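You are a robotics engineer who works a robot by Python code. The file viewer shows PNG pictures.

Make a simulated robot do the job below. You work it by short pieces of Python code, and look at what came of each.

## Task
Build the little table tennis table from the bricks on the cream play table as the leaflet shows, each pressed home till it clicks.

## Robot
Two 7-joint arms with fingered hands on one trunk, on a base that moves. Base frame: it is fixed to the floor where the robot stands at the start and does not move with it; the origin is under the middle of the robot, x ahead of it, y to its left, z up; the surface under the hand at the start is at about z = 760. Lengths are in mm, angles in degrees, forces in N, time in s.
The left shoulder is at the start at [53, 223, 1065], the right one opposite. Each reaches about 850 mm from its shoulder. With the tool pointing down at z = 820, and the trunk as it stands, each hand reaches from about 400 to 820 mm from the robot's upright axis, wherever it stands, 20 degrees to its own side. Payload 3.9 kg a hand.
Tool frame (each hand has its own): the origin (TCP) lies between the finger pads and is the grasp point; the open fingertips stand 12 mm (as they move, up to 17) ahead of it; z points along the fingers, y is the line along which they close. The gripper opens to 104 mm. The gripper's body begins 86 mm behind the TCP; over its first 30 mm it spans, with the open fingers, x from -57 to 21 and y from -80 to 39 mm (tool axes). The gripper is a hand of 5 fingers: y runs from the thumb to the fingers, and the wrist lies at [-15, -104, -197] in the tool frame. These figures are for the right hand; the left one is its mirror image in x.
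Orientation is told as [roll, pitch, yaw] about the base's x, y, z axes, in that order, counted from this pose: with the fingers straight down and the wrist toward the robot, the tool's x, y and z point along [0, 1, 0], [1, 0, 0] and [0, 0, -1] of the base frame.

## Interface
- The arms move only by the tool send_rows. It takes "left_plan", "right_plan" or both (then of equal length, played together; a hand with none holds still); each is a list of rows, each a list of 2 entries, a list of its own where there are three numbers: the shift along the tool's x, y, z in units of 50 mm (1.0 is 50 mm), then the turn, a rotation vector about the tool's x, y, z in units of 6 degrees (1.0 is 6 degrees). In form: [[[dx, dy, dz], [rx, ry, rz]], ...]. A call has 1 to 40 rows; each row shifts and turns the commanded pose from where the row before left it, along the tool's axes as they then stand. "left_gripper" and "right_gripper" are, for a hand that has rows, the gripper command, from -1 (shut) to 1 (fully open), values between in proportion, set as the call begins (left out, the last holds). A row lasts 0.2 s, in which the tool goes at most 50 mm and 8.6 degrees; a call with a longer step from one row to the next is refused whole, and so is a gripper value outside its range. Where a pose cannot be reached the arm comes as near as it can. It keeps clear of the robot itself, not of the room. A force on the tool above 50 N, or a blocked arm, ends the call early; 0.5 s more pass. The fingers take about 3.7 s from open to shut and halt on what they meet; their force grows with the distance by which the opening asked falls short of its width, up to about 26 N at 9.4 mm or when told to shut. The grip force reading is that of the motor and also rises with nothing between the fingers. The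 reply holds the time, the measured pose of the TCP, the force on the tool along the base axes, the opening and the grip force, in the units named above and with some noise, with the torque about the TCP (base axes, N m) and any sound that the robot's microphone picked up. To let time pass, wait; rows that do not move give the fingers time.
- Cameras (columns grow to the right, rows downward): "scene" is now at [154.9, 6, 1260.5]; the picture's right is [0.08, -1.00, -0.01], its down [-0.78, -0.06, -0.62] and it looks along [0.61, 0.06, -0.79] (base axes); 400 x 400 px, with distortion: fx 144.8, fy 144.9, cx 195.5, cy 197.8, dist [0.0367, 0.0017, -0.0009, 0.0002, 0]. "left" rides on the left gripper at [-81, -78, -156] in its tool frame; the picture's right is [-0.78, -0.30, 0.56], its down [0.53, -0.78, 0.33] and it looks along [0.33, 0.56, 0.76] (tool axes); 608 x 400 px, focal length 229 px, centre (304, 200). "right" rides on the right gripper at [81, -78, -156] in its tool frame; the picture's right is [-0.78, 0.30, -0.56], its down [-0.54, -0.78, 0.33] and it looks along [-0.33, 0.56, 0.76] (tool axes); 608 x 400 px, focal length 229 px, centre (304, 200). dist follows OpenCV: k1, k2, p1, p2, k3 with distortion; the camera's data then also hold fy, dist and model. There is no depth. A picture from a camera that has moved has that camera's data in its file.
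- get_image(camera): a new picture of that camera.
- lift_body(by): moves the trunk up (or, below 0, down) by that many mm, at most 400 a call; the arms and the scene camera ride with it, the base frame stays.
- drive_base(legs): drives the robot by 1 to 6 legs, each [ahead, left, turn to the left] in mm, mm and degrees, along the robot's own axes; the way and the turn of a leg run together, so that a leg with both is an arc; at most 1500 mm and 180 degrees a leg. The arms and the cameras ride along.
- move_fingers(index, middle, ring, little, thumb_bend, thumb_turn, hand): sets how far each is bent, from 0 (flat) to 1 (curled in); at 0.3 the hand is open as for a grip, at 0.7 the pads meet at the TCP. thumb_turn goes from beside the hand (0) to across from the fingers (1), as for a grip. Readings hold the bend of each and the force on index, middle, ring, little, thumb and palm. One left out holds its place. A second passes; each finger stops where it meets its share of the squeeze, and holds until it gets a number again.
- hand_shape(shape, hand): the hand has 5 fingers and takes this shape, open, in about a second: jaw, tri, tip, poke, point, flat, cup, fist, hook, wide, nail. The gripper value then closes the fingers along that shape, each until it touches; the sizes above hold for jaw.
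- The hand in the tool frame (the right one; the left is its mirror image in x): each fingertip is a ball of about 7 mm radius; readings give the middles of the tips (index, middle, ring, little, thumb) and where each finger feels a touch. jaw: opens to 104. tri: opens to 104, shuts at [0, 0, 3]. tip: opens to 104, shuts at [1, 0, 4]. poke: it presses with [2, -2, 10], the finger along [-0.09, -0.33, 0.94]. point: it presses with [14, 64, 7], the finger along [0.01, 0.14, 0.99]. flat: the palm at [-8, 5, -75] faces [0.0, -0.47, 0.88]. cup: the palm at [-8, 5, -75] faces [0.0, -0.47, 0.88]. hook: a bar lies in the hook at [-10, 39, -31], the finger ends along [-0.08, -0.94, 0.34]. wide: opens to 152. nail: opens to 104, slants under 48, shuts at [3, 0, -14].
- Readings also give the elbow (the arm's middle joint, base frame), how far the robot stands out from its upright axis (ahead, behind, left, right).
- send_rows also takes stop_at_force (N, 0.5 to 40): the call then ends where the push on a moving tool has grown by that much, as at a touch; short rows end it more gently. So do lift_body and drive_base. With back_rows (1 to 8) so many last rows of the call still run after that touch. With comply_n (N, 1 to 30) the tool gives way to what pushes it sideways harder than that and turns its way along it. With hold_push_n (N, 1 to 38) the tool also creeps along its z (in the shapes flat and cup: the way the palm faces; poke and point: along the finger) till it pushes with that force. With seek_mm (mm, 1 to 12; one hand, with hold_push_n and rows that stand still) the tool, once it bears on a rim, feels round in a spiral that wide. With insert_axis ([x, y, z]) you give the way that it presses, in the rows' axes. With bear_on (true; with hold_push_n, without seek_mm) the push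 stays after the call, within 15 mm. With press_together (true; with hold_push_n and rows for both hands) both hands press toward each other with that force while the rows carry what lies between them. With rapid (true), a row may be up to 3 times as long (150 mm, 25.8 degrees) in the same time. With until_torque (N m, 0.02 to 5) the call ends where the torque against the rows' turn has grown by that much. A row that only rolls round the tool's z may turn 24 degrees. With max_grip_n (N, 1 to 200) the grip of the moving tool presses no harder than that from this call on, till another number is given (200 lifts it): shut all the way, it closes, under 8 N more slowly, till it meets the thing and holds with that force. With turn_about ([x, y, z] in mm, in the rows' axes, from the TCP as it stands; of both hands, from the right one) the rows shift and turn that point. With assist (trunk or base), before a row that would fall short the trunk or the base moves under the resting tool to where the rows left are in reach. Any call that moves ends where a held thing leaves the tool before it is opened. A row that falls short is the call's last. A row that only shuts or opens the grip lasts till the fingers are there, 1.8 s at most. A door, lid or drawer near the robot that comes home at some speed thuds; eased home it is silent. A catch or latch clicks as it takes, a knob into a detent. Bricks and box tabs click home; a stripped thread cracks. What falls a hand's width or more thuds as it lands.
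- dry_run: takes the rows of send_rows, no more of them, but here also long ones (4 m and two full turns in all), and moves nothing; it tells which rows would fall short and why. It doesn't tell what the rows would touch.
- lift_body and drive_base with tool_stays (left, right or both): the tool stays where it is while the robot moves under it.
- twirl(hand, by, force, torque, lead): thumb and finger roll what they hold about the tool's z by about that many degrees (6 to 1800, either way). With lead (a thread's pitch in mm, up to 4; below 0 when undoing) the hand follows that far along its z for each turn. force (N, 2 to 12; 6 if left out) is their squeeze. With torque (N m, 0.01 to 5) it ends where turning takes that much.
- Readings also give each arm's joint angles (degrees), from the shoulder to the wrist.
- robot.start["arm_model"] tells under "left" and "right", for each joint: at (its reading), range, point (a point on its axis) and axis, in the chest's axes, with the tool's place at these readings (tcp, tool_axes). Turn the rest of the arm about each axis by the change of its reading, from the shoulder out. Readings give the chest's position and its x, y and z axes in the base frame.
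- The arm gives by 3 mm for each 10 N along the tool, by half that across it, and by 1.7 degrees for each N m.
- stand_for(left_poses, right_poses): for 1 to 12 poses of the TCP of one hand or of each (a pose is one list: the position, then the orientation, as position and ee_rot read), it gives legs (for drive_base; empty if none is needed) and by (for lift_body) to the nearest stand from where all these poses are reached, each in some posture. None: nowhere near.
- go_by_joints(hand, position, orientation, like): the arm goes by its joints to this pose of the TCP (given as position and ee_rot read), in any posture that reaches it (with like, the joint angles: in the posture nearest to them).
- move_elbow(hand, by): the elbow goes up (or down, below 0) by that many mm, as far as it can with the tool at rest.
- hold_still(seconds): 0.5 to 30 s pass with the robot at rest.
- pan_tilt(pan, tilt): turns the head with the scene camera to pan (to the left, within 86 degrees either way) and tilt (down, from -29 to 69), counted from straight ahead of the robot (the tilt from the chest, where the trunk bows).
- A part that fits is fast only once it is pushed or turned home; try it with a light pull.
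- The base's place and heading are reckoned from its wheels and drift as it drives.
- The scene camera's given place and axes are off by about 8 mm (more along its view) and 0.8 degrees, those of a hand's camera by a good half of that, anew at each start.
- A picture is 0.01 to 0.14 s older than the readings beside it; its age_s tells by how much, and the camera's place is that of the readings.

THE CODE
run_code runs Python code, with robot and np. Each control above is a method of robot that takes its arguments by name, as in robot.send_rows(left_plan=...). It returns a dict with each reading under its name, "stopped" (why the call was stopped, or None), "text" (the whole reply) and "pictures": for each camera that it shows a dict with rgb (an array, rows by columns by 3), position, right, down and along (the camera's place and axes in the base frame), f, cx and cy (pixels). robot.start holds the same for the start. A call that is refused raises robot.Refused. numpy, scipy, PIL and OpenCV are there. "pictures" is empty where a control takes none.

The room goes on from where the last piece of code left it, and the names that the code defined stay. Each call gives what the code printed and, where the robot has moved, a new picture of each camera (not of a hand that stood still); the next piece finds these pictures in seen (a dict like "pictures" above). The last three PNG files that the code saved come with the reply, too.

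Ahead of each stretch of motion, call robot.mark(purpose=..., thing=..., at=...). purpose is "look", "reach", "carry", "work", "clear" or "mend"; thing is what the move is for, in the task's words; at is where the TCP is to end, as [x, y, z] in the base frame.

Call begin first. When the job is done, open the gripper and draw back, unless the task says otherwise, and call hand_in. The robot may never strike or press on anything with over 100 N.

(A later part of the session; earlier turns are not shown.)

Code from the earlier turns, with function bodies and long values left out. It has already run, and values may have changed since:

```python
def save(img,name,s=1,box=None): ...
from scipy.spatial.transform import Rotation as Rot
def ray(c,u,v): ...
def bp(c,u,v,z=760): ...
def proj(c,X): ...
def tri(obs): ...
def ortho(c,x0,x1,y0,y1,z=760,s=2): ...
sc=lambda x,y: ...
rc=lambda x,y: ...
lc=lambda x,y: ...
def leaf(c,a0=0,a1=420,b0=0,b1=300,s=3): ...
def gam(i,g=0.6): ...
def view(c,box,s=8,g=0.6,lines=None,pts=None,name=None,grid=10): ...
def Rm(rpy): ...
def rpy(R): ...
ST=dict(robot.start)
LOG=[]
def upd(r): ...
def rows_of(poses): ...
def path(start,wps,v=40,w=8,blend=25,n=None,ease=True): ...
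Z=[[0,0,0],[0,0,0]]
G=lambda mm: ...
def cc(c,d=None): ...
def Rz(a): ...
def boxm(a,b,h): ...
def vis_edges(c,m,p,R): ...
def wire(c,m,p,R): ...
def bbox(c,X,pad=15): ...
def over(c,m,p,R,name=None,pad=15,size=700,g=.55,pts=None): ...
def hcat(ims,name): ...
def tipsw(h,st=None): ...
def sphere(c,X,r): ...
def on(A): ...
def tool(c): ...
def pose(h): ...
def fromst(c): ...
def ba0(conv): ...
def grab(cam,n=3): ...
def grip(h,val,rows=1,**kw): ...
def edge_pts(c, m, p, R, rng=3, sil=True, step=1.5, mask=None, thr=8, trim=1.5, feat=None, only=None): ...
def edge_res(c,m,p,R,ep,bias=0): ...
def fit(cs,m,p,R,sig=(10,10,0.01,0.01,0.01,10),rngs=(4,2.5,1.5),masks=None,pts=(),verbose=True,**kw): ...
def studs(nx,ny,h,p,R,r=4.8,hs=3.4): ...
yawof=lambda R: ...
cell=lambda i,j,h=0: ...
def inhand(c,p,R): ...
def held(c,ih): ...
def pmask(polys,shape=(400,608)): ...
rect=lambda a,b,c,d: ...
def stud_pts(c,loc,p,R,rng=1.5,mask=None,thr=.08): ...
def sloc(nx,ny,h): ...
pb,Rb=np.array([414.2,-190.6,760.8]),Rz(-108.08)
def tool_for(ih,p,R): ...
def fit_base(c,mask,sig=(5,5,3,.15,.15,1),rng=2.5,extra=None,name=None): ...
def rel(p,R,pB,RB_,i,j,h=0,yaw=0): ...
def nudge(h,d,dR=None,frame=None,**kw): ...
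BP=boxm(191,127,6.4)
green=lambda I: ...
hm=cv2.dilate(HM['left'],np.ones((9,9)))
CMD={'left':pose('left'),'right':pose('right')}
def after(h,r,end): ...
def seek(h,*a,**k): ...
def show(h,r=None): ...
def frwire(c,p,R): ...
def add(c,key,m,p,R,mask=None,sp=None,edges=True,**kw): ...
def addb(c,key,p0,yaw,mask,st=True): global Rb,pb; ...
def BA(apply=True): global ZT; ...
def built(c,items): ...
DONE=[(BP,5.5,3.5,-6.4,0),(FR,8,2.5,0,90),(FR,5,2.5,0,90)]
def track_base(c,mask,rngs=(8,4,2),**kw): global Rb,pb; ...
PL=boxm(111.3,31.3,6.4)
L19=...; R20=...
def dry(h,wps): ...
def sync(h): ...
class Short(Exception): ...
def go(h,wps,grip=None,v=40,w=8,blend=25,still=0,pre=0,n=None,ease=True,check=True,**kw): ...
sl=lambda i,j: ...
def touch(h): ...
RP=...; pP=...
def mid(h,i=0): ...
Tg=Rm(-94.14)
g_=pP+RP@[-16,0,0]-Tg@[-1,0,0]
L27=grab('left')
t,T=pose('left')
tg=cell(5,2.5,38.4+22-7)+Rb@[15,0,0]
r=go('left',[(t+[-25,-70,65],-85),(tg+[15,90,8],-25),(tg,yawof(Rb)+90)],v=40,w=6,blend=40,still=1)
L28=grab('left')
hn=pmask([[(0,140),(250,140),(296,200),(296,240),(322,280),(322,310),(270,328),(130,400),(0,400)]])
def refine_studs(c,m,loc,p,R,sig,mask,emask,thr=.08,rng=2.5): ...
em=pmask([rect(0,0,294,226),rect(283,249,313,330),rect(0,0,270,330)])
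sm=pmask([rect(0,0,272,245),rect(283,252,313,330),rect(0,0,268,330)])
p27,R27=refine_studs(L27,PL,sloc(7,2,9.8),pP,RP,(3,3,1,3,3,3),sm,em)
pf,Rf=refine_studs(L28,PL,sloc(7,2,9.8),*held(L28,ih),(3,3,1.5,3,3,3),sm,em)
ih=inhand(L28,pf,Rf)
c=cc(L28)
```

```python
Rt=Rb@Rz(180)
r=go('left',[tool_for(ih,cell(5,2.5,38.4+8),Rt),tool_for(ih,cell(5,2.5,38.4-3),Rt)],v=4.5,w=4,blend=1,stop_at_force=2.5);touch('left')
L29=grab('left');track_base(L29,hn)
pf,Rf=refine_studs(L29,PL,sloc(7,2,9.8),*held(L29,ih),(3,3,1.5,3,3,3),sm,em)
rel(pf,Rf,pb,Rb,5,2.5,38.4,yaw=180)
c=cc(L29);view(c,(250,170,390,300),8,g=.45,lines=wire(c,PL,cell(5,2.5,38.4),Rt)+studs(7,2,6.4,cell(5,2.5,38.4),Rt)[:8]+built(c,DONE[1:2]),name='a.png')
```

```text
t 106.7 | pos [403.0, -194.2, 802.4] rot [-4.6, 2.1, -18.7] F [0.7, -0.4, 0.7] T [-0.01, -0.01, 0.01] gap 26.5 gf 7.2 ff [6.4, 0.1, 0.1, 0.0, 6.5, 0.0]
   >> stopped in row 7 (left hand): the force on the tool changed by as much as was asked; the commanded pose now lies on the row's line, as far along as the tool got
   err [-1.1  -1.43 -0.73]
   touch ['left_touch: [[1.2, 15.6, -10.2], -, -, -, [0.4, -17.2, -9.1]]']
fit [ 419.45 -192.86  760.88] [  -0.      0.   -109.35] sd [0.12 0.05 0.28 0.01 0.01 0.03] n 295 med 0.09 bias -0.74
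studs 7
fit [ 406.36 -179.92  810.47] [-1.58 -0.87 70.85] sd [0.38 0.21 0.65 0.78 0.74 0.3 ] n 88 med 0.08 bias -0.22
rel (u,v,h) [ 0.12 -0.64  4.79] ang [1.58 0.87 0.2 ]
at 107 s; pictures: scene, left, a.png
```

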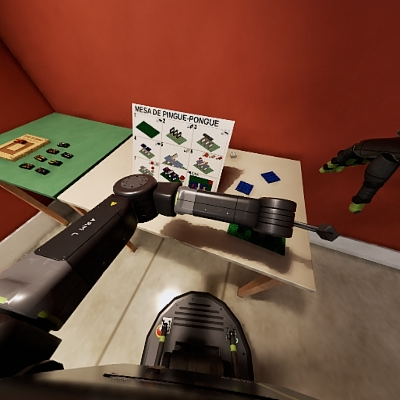

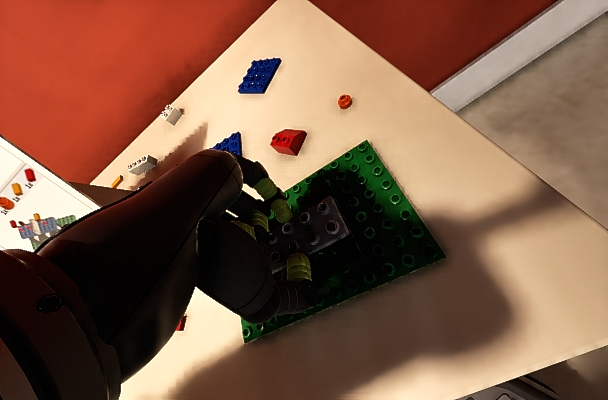

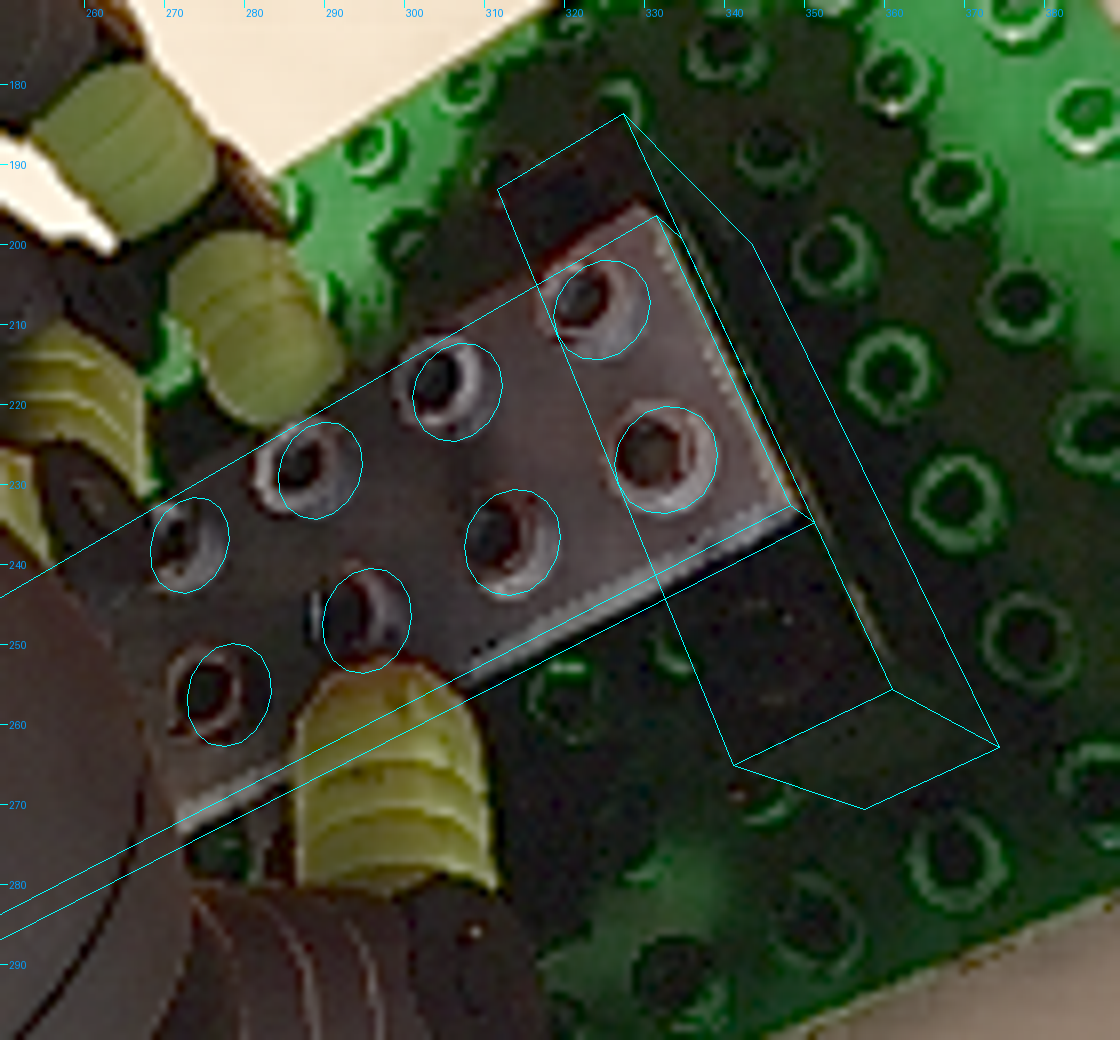

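```python
robot.mark(purpose='work',thing='long grey plate',at=[403,-194,798])
r=seek('left',22,3,rows=3,max_grip_n=16);touch('left')
L30=grab('left');track_base(L30,hn)
pf,Rf=refine_studs(L30,PL,sloc(7,2,9.8),cell(5,2.5,39.5),Rb@Rz(180),(3,3,2,3,3,3),sm,em)
rel(pf,Rf,pb,Rb,5,2.5,38.4,yaw=180);Rt=Rb@Rz(180)
c=cc(L30);view(c,(250,170,390,300),8,g=.45,lines=wire(c,PL,cell(5,2.5,38.4),Rt)+studs(7,2,6.4,cell(5,2.5,38.4),Rt)[:8]+built(c,DONE[1:2]),name='a.png')
```

```text
t 123.5 | pos [402.5, -194.6, 801.7] rot [-4.9, 2.0, -18.8] F [-2.9, 0.3, 7.7] T [0.01, 0.01, -0.02] gap 25.3 gf 16.4 ff [15.8, 0.1, 0.0, 0.0, 18.8, 0.0]
   >> the left tool went since the first touch: [-0.9, -0.3, 0.1]
   tips [[-2.5, 18.4, -14.0], [7.7, -2.5, -59.6], [-2.8, -23.0, -14.2]]
   touch ['left_touch: [[0.0, 14.0, -9.4], -, -, -, [-0.3, -17.8, -7.5]]']
fit [ 418.04 -193.7   761.  ] [  -0.      0.   -107.55] sd [0.11 0.05 0.27 0.01 0.01 0.03] n 303 med 0.08 bias -0.71
studs 7
fit [ 404.52 -181.22  808.96] [-2.97  0.82 72.37] sd [0.38 0.21 0.67 0.75 0.72 0.33] n 92 med 0.09 bias -0.30
rel (u,v,h) [ 0.17 -0.65  3.16] ang [ 2.97 -0.82 -0.08]
at 124 s; pictures: scene, a.png
```

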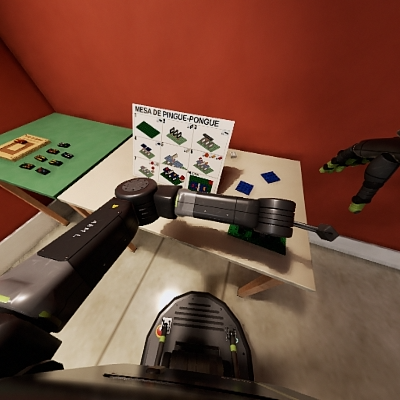

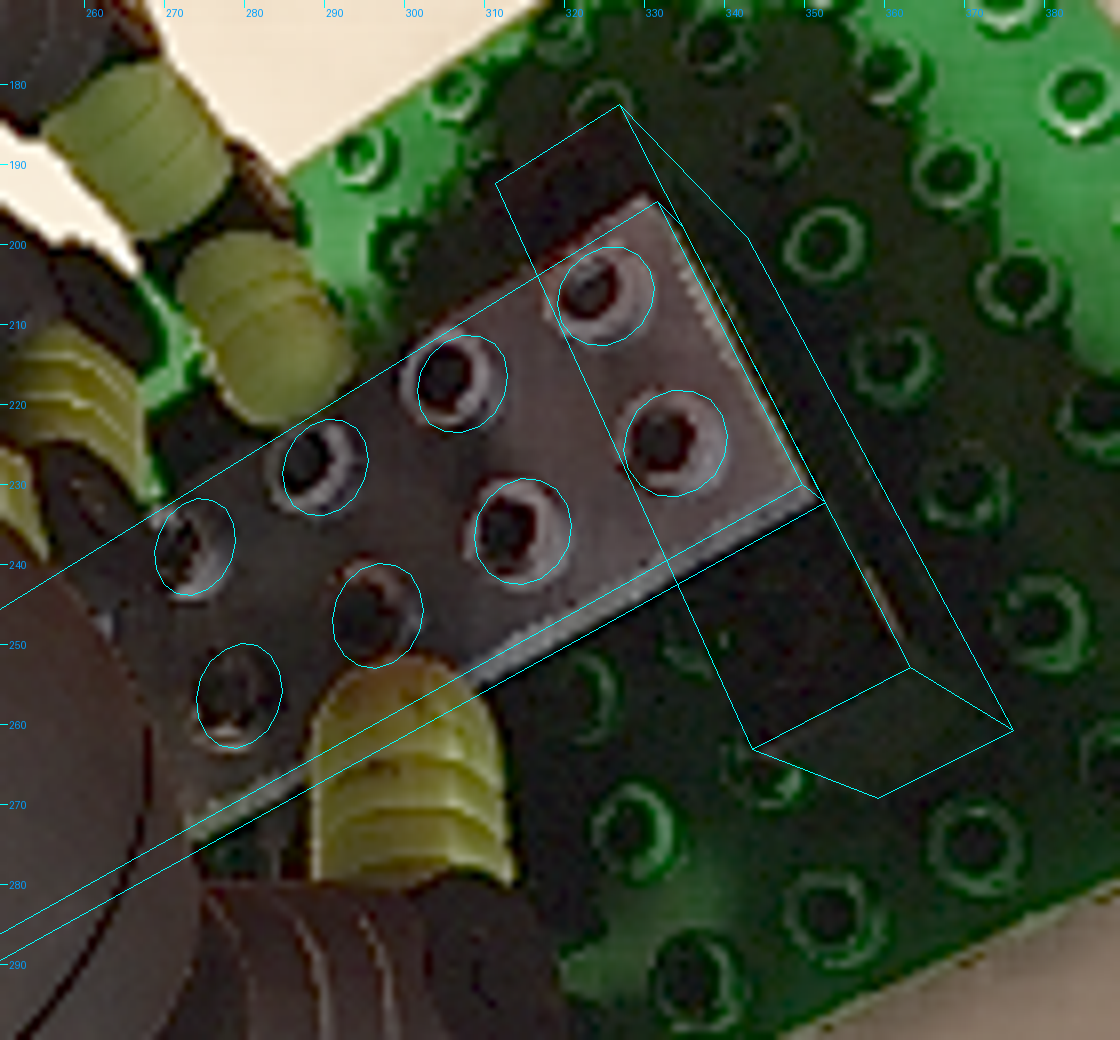

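```python
r=seek('left',22,0,rows=7);touch('left')
L31=grab('left');track_base(L31,hn)
pf,Rf=refine_studs(L31,PL,sloc(7,2,9.8),cell(5,2.5,39.5),Rb@Rz(180),(3,3,2,3,3,3),sm,em)
rel(pf,Rf,pb,Rb,5,2.5,38.4,yaw=180);Rt=Rb@Rz(180)
c=cc(L31);view(c,(250,170,390,300),8,g=.45,lines=wire(c,PL,cell(5,2.5,38.4),Rt)+studs(7,2,6.4,cell(5,2.5,38.4),Rt)[:8]+built(c,DONE[1:2]),name='a.png')
```

```text
t 125.2 | pos [403.8, -194.6, 790.7] rot [-4.9, 1.6, -18.9] F [-2.6, 0.1, 16.1] T [0.22, 0.08, 0.0] gap 23.5 gf 16.2 ff [12.2, 14.1, 0.0, 0.0, 23.4, 0.0]
   tips [[-3.9, 18.2, -12.5], [8.0, -1.4, -59.8], [-3.4, -21.4, -14.7]]
   touch ['left_touch: [[-4.1, 15.5, -15.2], [11.7, 10.3, -27.6], -, -, [-2.7, -18.3, -16.3]]']
fit [ 420.33 -193.85  761.1 ] [  -0.      0.   -107.62] sd [0.12 0.05 0.27 0.01 0.01 0.03] n 297 med 0.09 bias -0.29
studs 7
fit [ 405.57 -181.49  809.05] [ 1.01  0.27 72.12] sd [0.39 0.2  0.6  0.68 0.7  0.33] n 88 med 0.11 bias -0.33
rel (u,v,h) [ 0.69 -1.8   3.15] ang [-1.01 -0.27 -0.26]
at 125 s; pictures: scene, left, a.png
```

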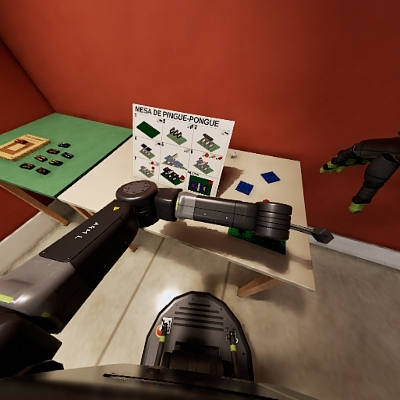

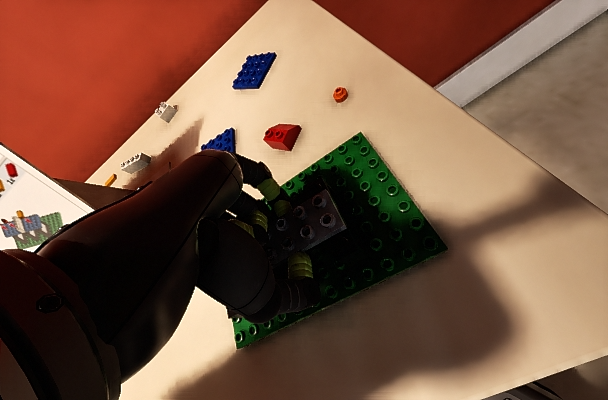

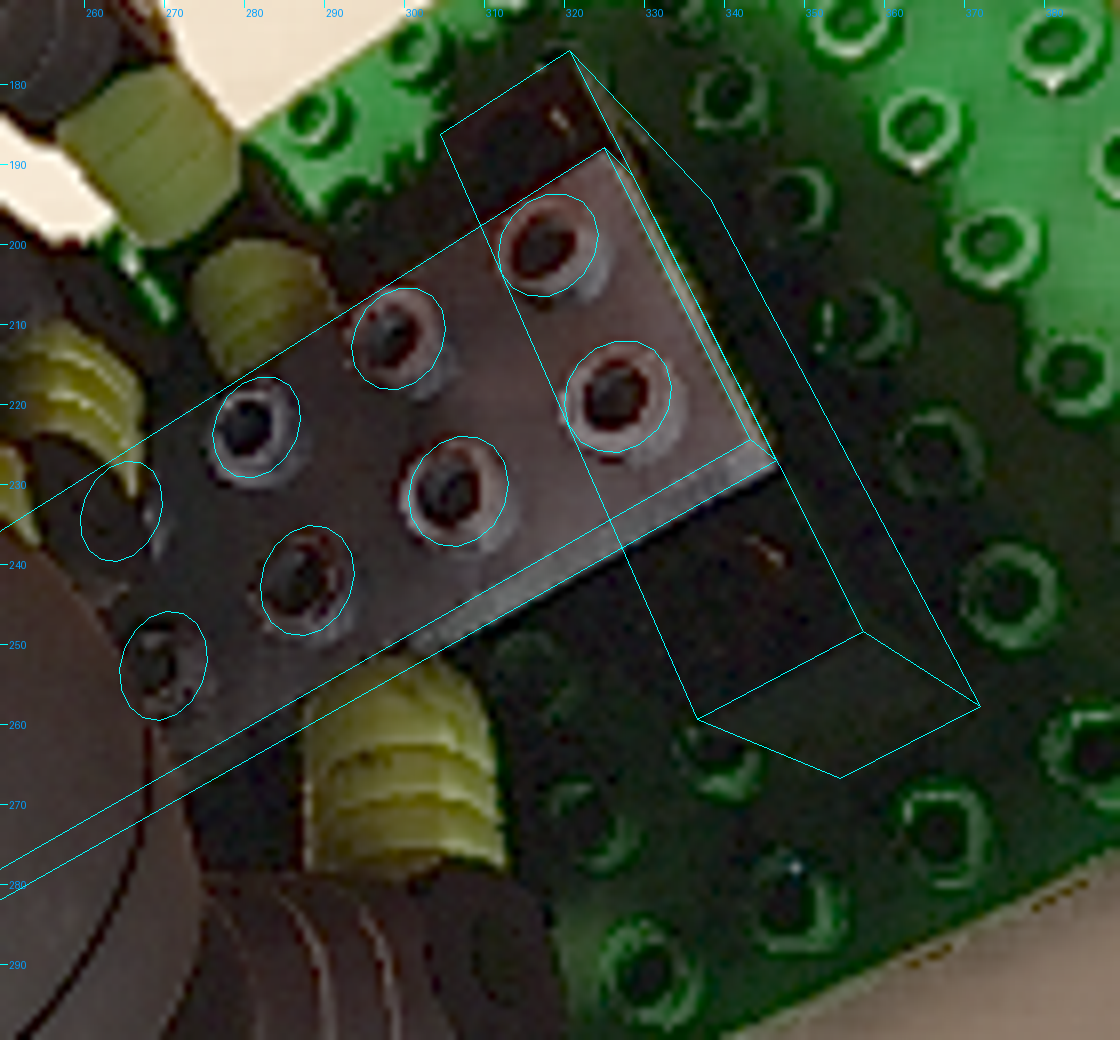

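```python
robot.mark(purpose='clear',thing='long grey plate',at=[404,-194,818])
r=grip('left',G(44),rows=1,max_grip_n=200);touch('left')
L32=grab('left');track_base(L32,hn)
pf,Rf=refine_studs(L32,PL,sloc(7,2,9.8),cell(5,2.5,39.5),Rb@Rz(180),(3,3,2,3,3,3),sm,em)
rel(pf,Rf,pb,Rb,5,2.5,38.4,yaw=180);Rt=Rb@Rz(180)
sync('left');print(CMD['left'][0])
c=cc(L32);view(c,(250,170,390,300),8,g=.45,lines=wire(c,PL,cell(5,2.5,38.4),Rt)+studs(7,2,6.4,cell(5,2.5,38.4),Rt)[:8]+built(c,DONE[1:2]),name='a.png')
```

```text
t 128.0 | pos [404.1, -194.2, 794.3] rot [-3.9, 2.0, -19.1] F [-2.3, -0.4, 7.6] T [0.07, -0.14, 0.02] gap 44.2 gf 0.1 ff [0.1, 6.5, 0.0, 0.0, 1.1, 0.0]
   >> heard: pop
   tips [[-1.2, 30.1, -14.3], [9.1, -3.8, -46.4], [-1.6, -30.7, -15.4]]
   touch ['left_touch: [-, [10.3, 11.9, -22.7], -, -, [4.1, -30.4, -9.8]]']
fit [ 423.22 -193.66  760.9 ] [  -0.      0.   -106.57] sd [0.13 0.05 0.28 0.01 0.01 0.04] n 278 med 0.10 bias -0.68
studs 7
fit [ 409.43 -181.36  806.98] [ 1.33  0.13 73.16] sd [0.41 0.22 0.64 0.72 0.69 0.33] n 85 med 0.08 bias -0.20
rel (u,v,h) [ 0.14 -0.72  1.27] ang [-1.33 -0.13 -0.27]
[ 404.91 -192.52  781.01]
at 128 s; pictures: scene, left, a.png
```

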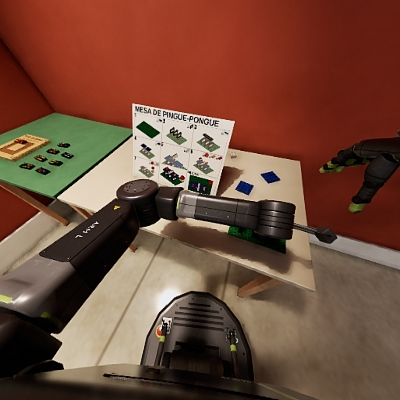

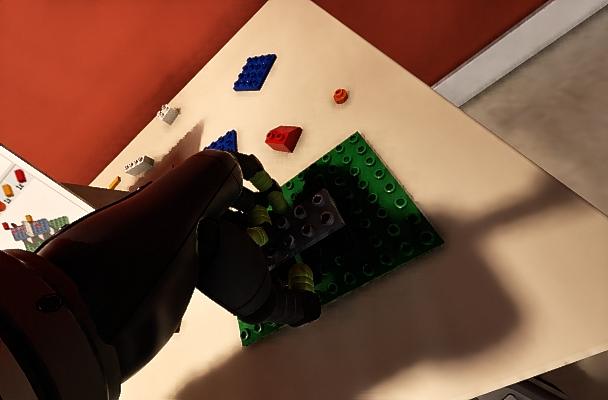

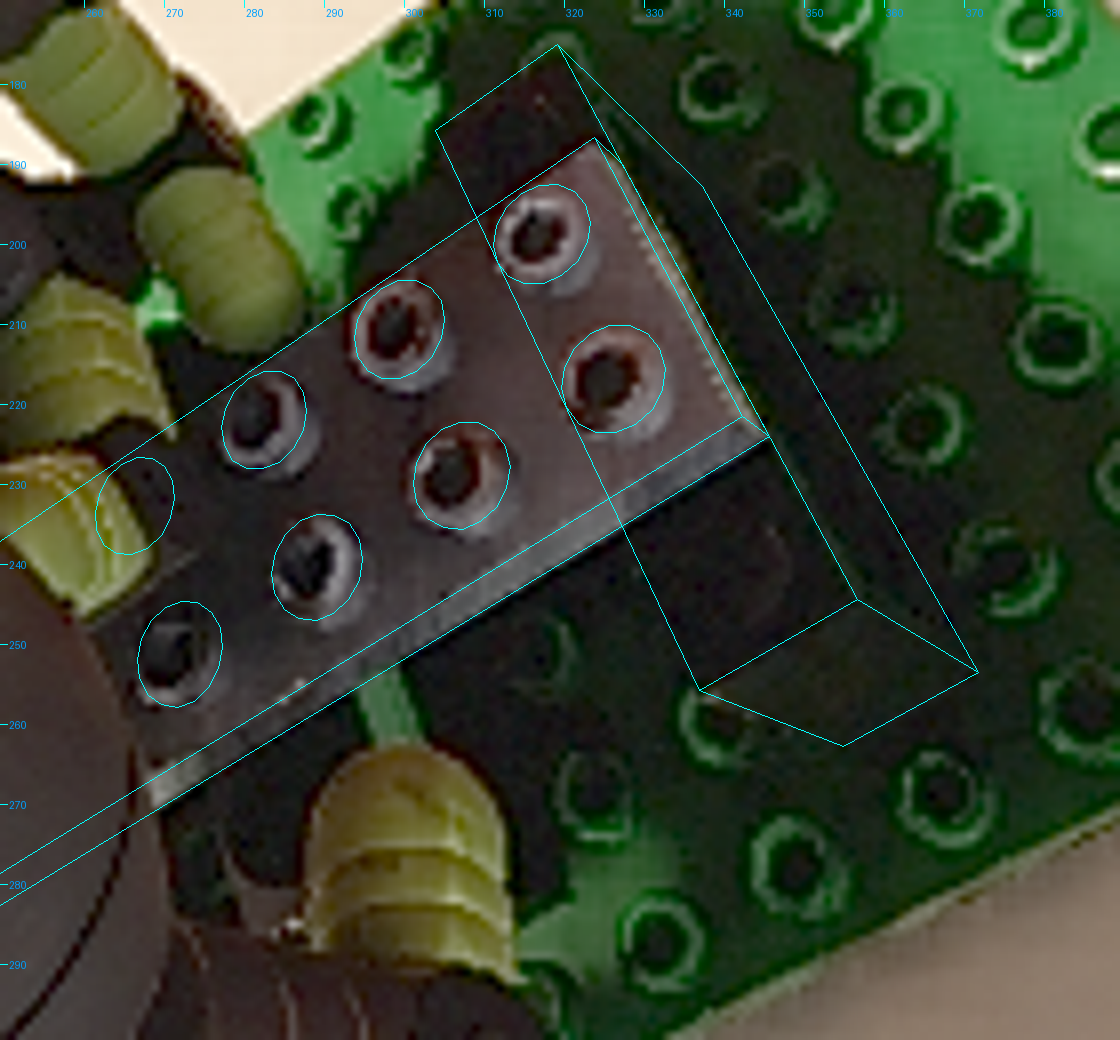

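```python
print(robot.dry_run(left_plan=[Z])['text']);print(tipsw('left'))
r=go('left',[([405,-192,812],[-3,1.5,-18]),(cell(5,2.5,38.4+9.8+22),-16.6)],v=14,blend=5,still=1)
L33=grab('left');R33=grab('right');S33=grab('scene');track_base(L33,hn)
Rt=Rb@Rz(180)
c=cc(L33);view(c,(250,160,450,350),7,g=.4,lines=wire(c,PL,cell(5,2.5,38.4),Rt)+built(c,DONE[1:]),name='a.png');view(c,(250,160,450,350),7,g=.4,name='b.png')
```

```text
every row is in reach
left fingertips at the last pose, as now bent (base frame): [[434.0, -203.0, 794.0], [407.0, -180.0, 827.0], [409.0, -164.0, 835.0], [412.0, -152.0, 841.0], [377.0, -184.0, 798.0]]
[[ 432.93 -204.42  807.59]
 [ 406.02 -181.92  840.08]
 [ 408.61 -165.56  848.6 ]
 [ 411.97 -154.64  854.35]
 [ 375.44 -184.86  810.84]]
t 129.7 | pos [410.4, -182.7, 838.4] rot [-1.0, 0.1, -16.2] F [-0.4, -0.6, 0.7] T [0.0, 0.02, -0.01] gap 44.4 gf 0.1 ff [0.0, 0.0, 0.0, 0.1, 0.0, 0.1]
   err [ 0.24 -1.27  0.9 ]
fit [ 423.1  -193.71  761.13] [  -0.      0.   -106.64] sd [0.11 0.05 0.28 0.01 0.01 0.04] n 297 med 0.09 bias -0.46
at 130 s; pictures: scene, left, a.png, b.png
```

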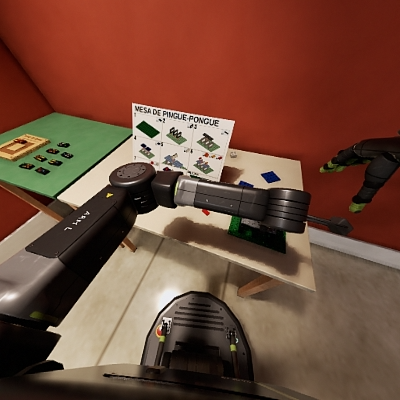

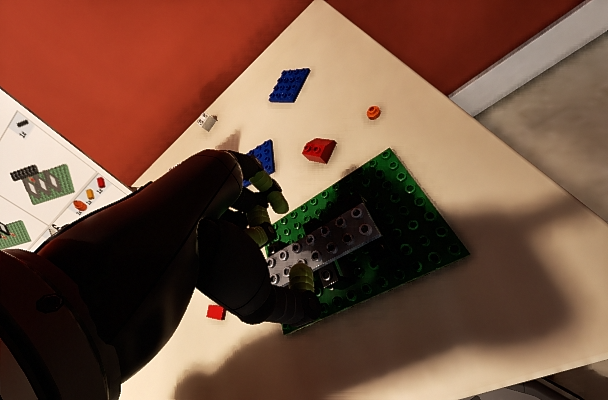

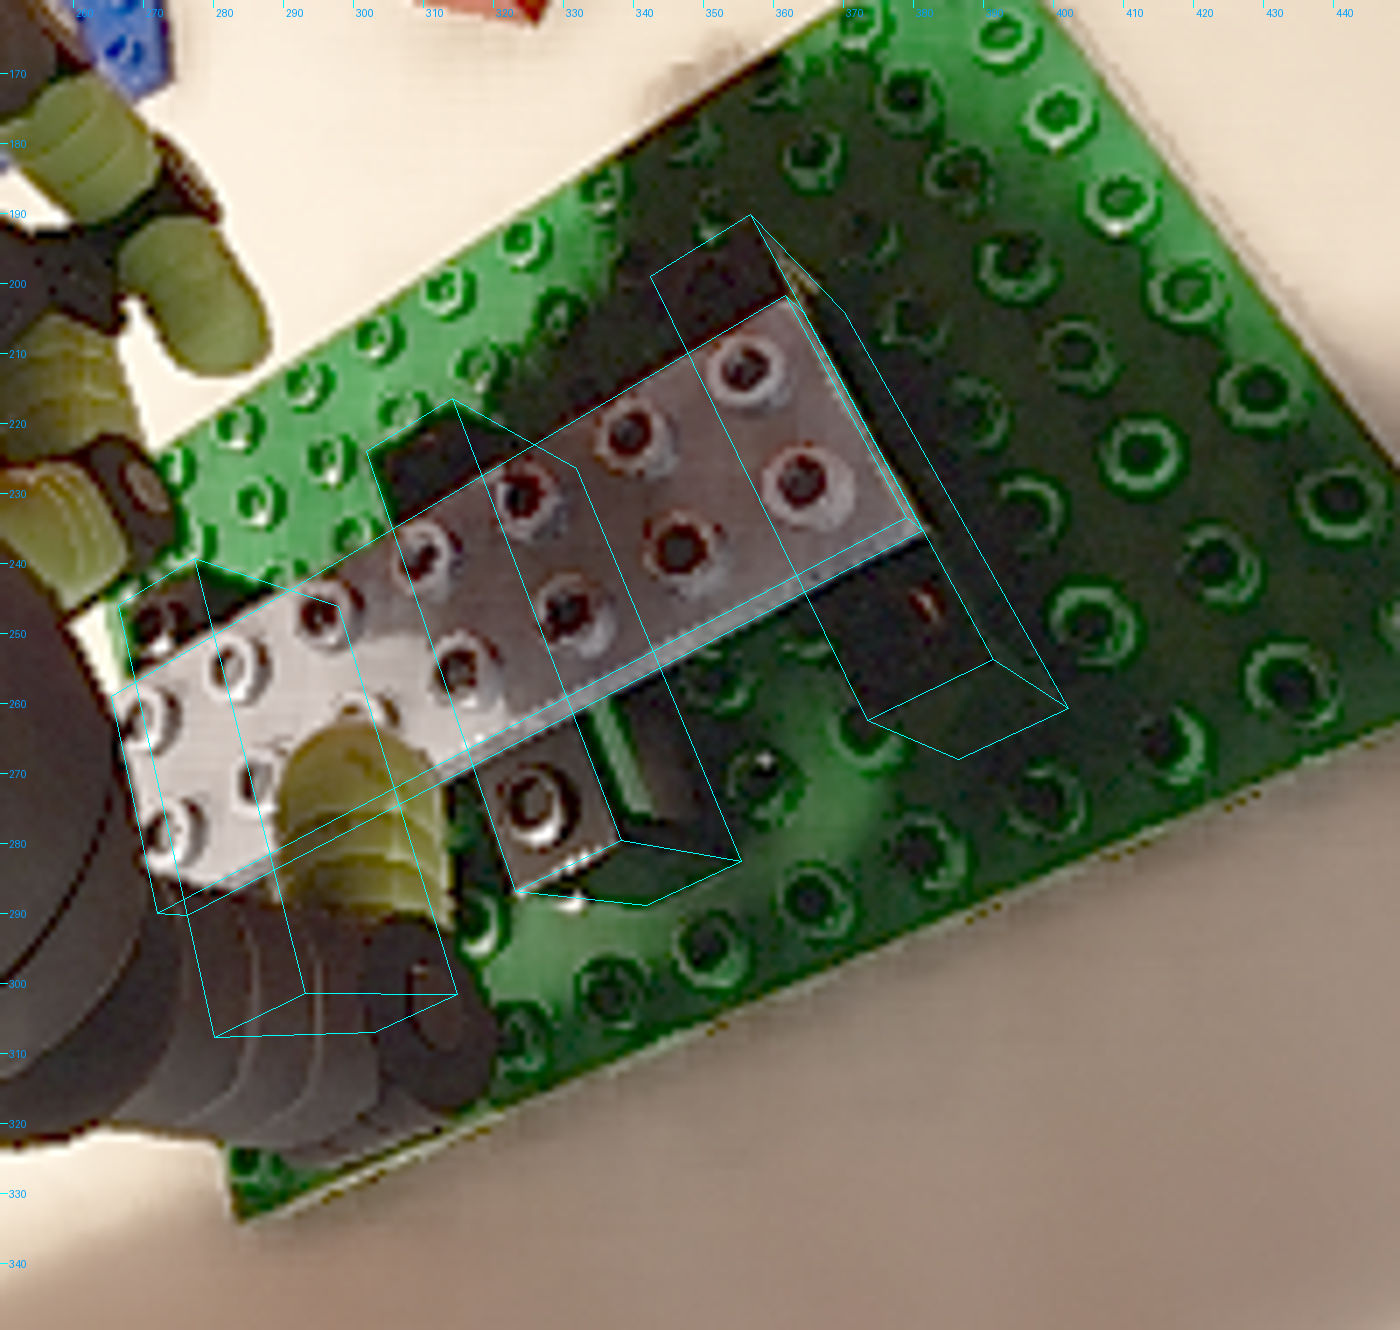

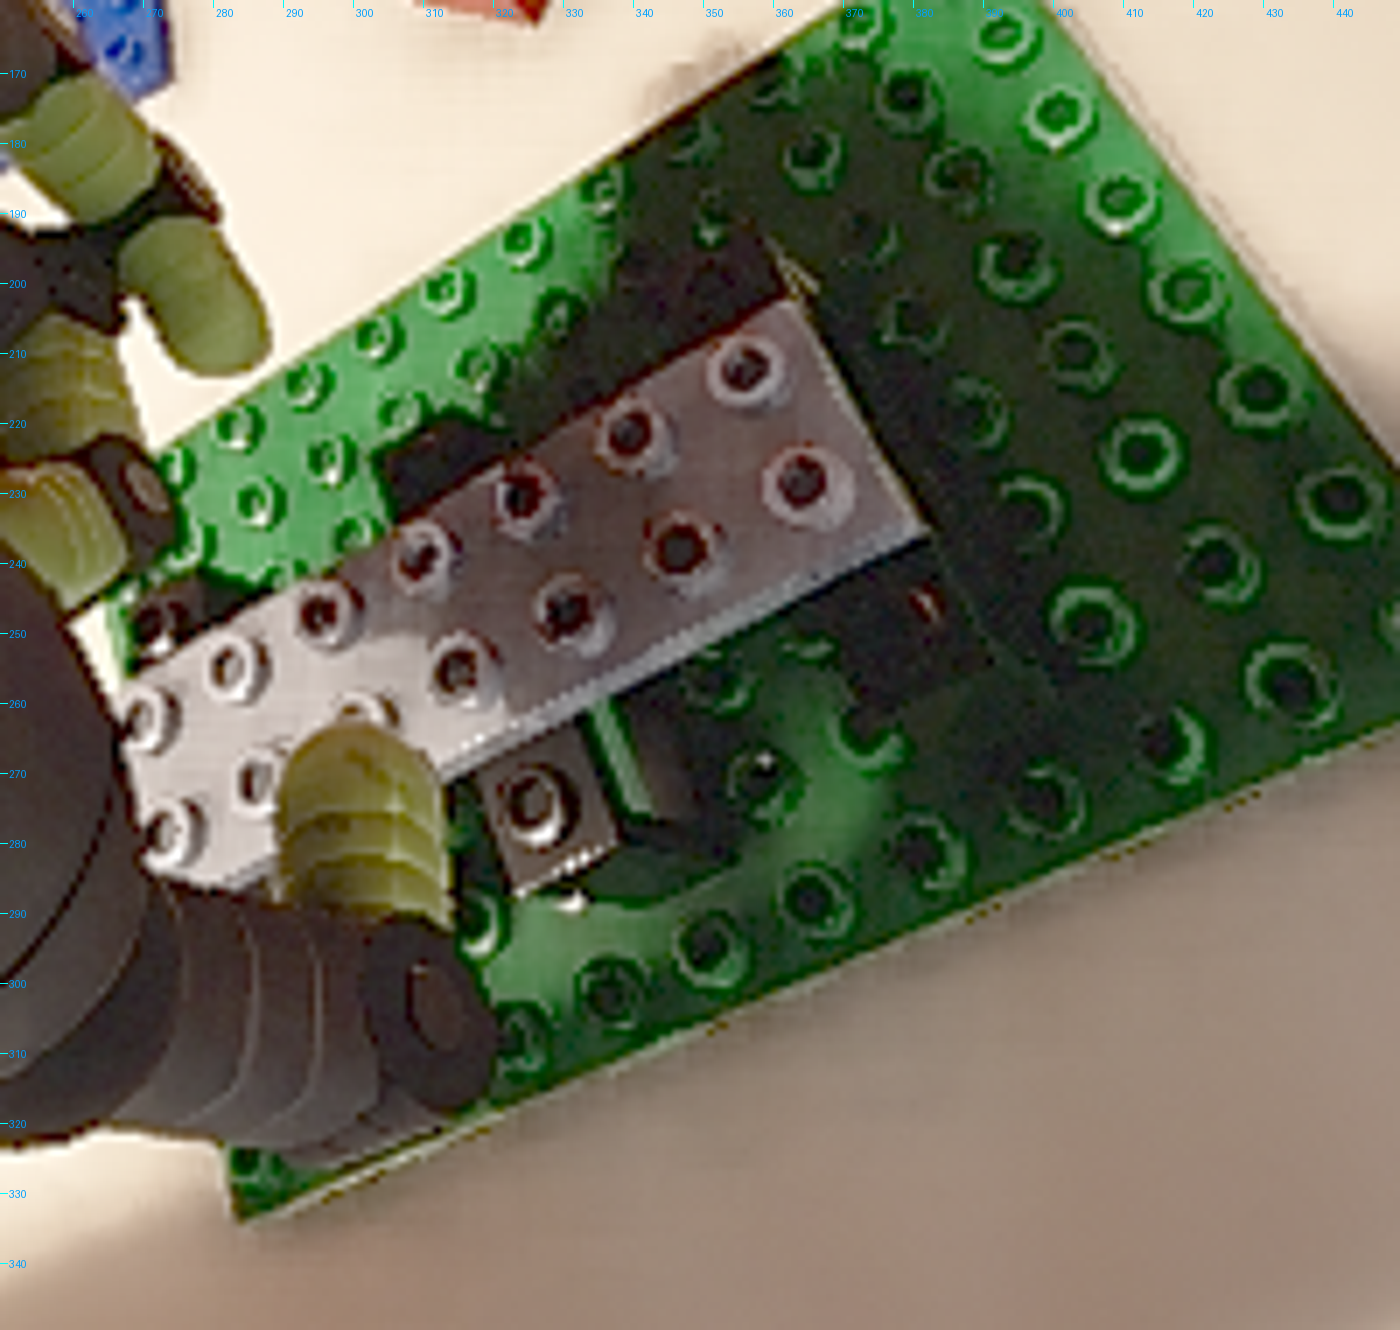

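```python
em33=pmask([rect(285,260,316,330),rect(0,0,268,330),rect(0,284,316,330)])
pf,Rf=refine_studs(L33,PL,sloc(7,2,9.8),cell(5,2.5,39.5),Rb@Rz(180),(3,3,3,3,3,3),pmask([rect(284,257,316,330)]),em33)
rel(pf,Rf,pb,Rb,5,2.5,38.4,yaw=180)
mm=hn|pmask([[(265,240),(357,185),(405,262),(345,295),(280,310)]])
p_,R_=fit_base(L33,mm,rng=1.5);rel(pf,Rf,p_,R_,5,2.5,38.4,yaw=180)
for l in LOG[-4:]: print([x for x in l['text'].split('\n') if 'heard' in x or 'stopped' in x])
```

```text
studs 12
fit [ 409.1  -181.45  808.04] [ 2.07 -0.28 73.22] sd [0.3  0.19 0.59 0.54 0.69 0.23] n 139 med 0.10 bias 0.03
rel (u,v,h) [ 0.26 -0.93  2.11] ang [-2.07  0.28 -0.14]
base [ 422.71 -193.09  761.85] [   0.07    0.01 -106.61] n 25 med 0.30
rel (u,v,h) [ 0.73 -0.31  1.41] ang [-2.14  0.27 -0.16]
[]
[]
['heard: pop']
[]
at 130 s; pictures: none, as the robot has not moved
```

```python
tg=cell(5,2.5,38.4+9.8+2-6)-Rm(-16.6)@[-2.5,0,0]
robot.mark(purpose='work',thing='long grey plate',at=tg.tolist())
r=go('left',[(tg+[0,0,6],-16.6),(tg+[0,0,-6],-16.6)],v=3,blend=1,grip=-1,max_grip_n=15,stop_at_force=3);touch('left')
r=seek('left',32,0,rows=7);touch('left')
L34=grab('left');track_base(L34,hn)
c=cc(L34);view(c,(250,160,420,320),7,g=.4,lines=wire(c,PL,cell(5,2.5,38.4),Rb@Rz(180))+built(c,DONE[1:]),name='a.png')
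```

```text
t 132.8 | pos [411.3, -180.2, 808.7] rot [0.1, 0.1, -16.2] F [-0.4, -0.5, -0.3] T [-0.02, 0.0, 0.0] gap 0.0 gf 7.9 ff [0.0, 0.0, 0.0, 0.0, 0.0, 0.0]
   >> stopped in row 12 (left hand): the force on the tool changed by as much as was asked; the commanded pose now lies on the row's line, as far along as the tool got
   err [ 0.04 -1.33 -0.4 ]
   touch []
t 134.5 | pos [409.3, -181.6, 804.8] rot [-0.4, -0.5, -16.7] F [-4.0, 4.2, 34.2] T [-0.06, 0.19, -0.08] gap 0.0 gf 15.1 ff [0.0, 0.0, 0.0, 0.0, 62.2, 0.0]
   >> heard: click
   tips [[-4.4, 1.2, -16.8], [8.4, -1.8, -57.6], [-2.2, -9.9, -17.7]]
   touch ['left_touch: [-, -, -, -, [-2.8, -6.1, -11.3]]']
fit [ 423.64 -195.17  760.79] [  -0.      0.   -106.44] sd [0.12 0.05 0.28 0.01 0.01 0.04] n 319 med 0.16 bias -0.55
at 135 s; pictures: scene, right, left, a.png
```

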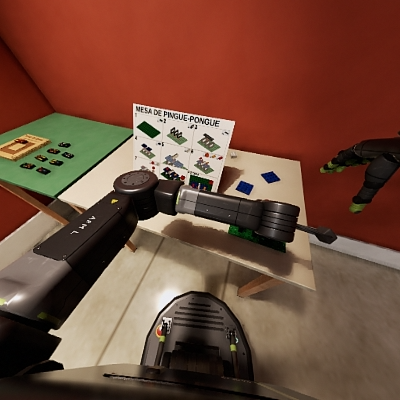

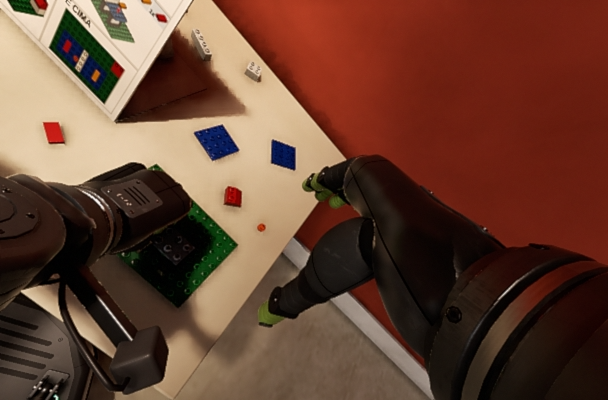

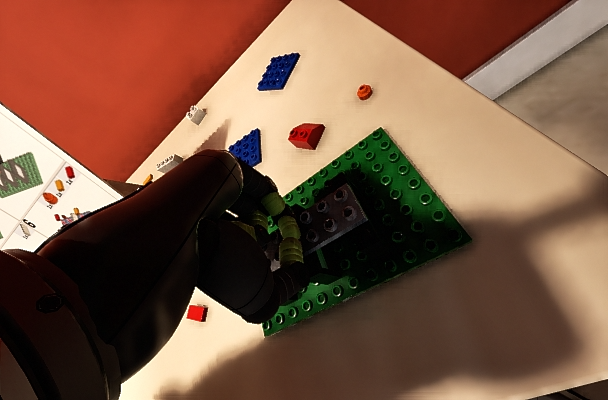

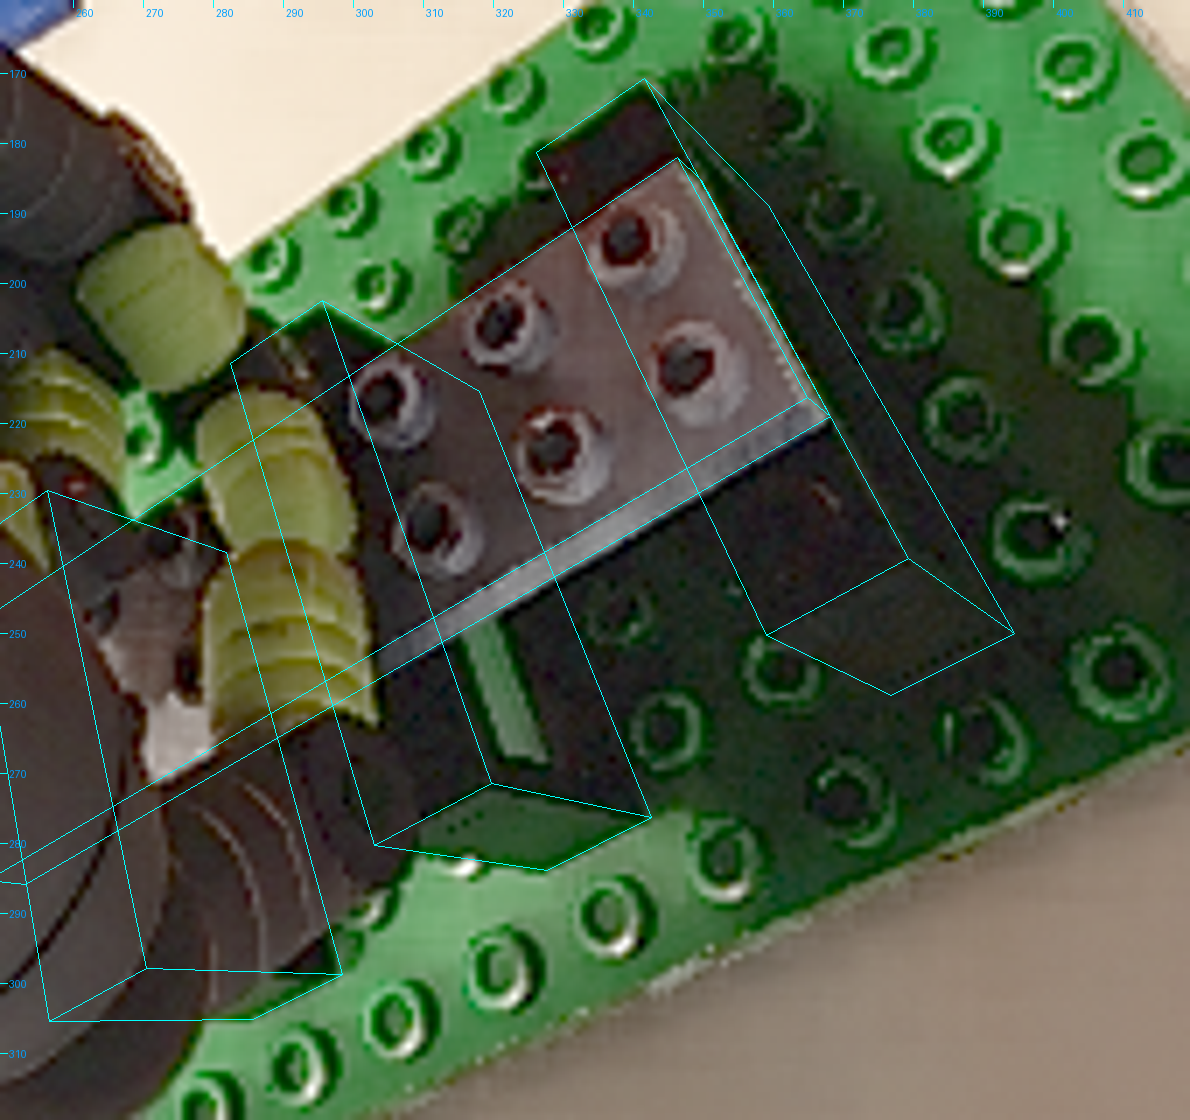

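```python
DONE.append((PL,5,2.5,38.4,0))
def _grab(cam,n=1):
    acc=None;pos=[]
    for i in range(n):
        r=robot.get_image(camera=cam);c=dict(r['pictures'][cam])
        if r['text'].strip()!='taken': print('IMG TEXT:',r['text'])
        acc=c['rgb'].astype(float) if acc is None else acc+c['rgb']
    c['rgb']=acc/n;c['r']=r
    return c
robot.mark(purpose='clear',thing='long grey plate',at=[465,70,880])
t,T=pose('left')
r=go('left',[(t+[0,3,50],-20),([465,70,880],-100)],v=40,blend=20,grip=G(68),max_grip_n=200,still=1)
print(r['left_fingertips'],r['left_bend'])
L35=grab('left');R35=grab('right');S35=grab('scene')
track_base(L35,pmask([rect(0,148,290,300),rect(200,40,281,125)]))
c=cc(L35);w=built(c,DONE);b=bbox(c,w,5);hcat([view(c,b,7,g=.45,lines=w),view(c,b,7,g=.45)],'a.png')
view(L35,(220,150,360,350),5,name='b.png')
```

```text
t 137.8 | pos [463.2, 69.4, 882.9] rot [-0.5, 0.6, -99.9] F [-0.1, 0.5, -0.4] T [0.0, -0.02, 0.02] gap 68.2 gf 0.2 ff [0.0, 0.1, 0.1, 0.0, 0.0, 0.1]
   err [-1.34 -0.41  1.32]
[[-0.2, 41.2, 1.1], [8.2, -3.9, -47.5], [24.5, -6.4, -54.7], [35.9, -8.9, -61.7], [1.6, -41.4, -0.3]] [0.45, 0.93, 0.95, 0.96, 0.41, 1.0]
fit [ 423.79 -194.31  761.09] [  -0.     -0.   -106.58] sd [0.14 0.42 0.3  0.01 0.01 0.13] n 117 med 0.08 bias -0.28
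at 138 s; pictures: scene, right, left, a.png, b.png
```

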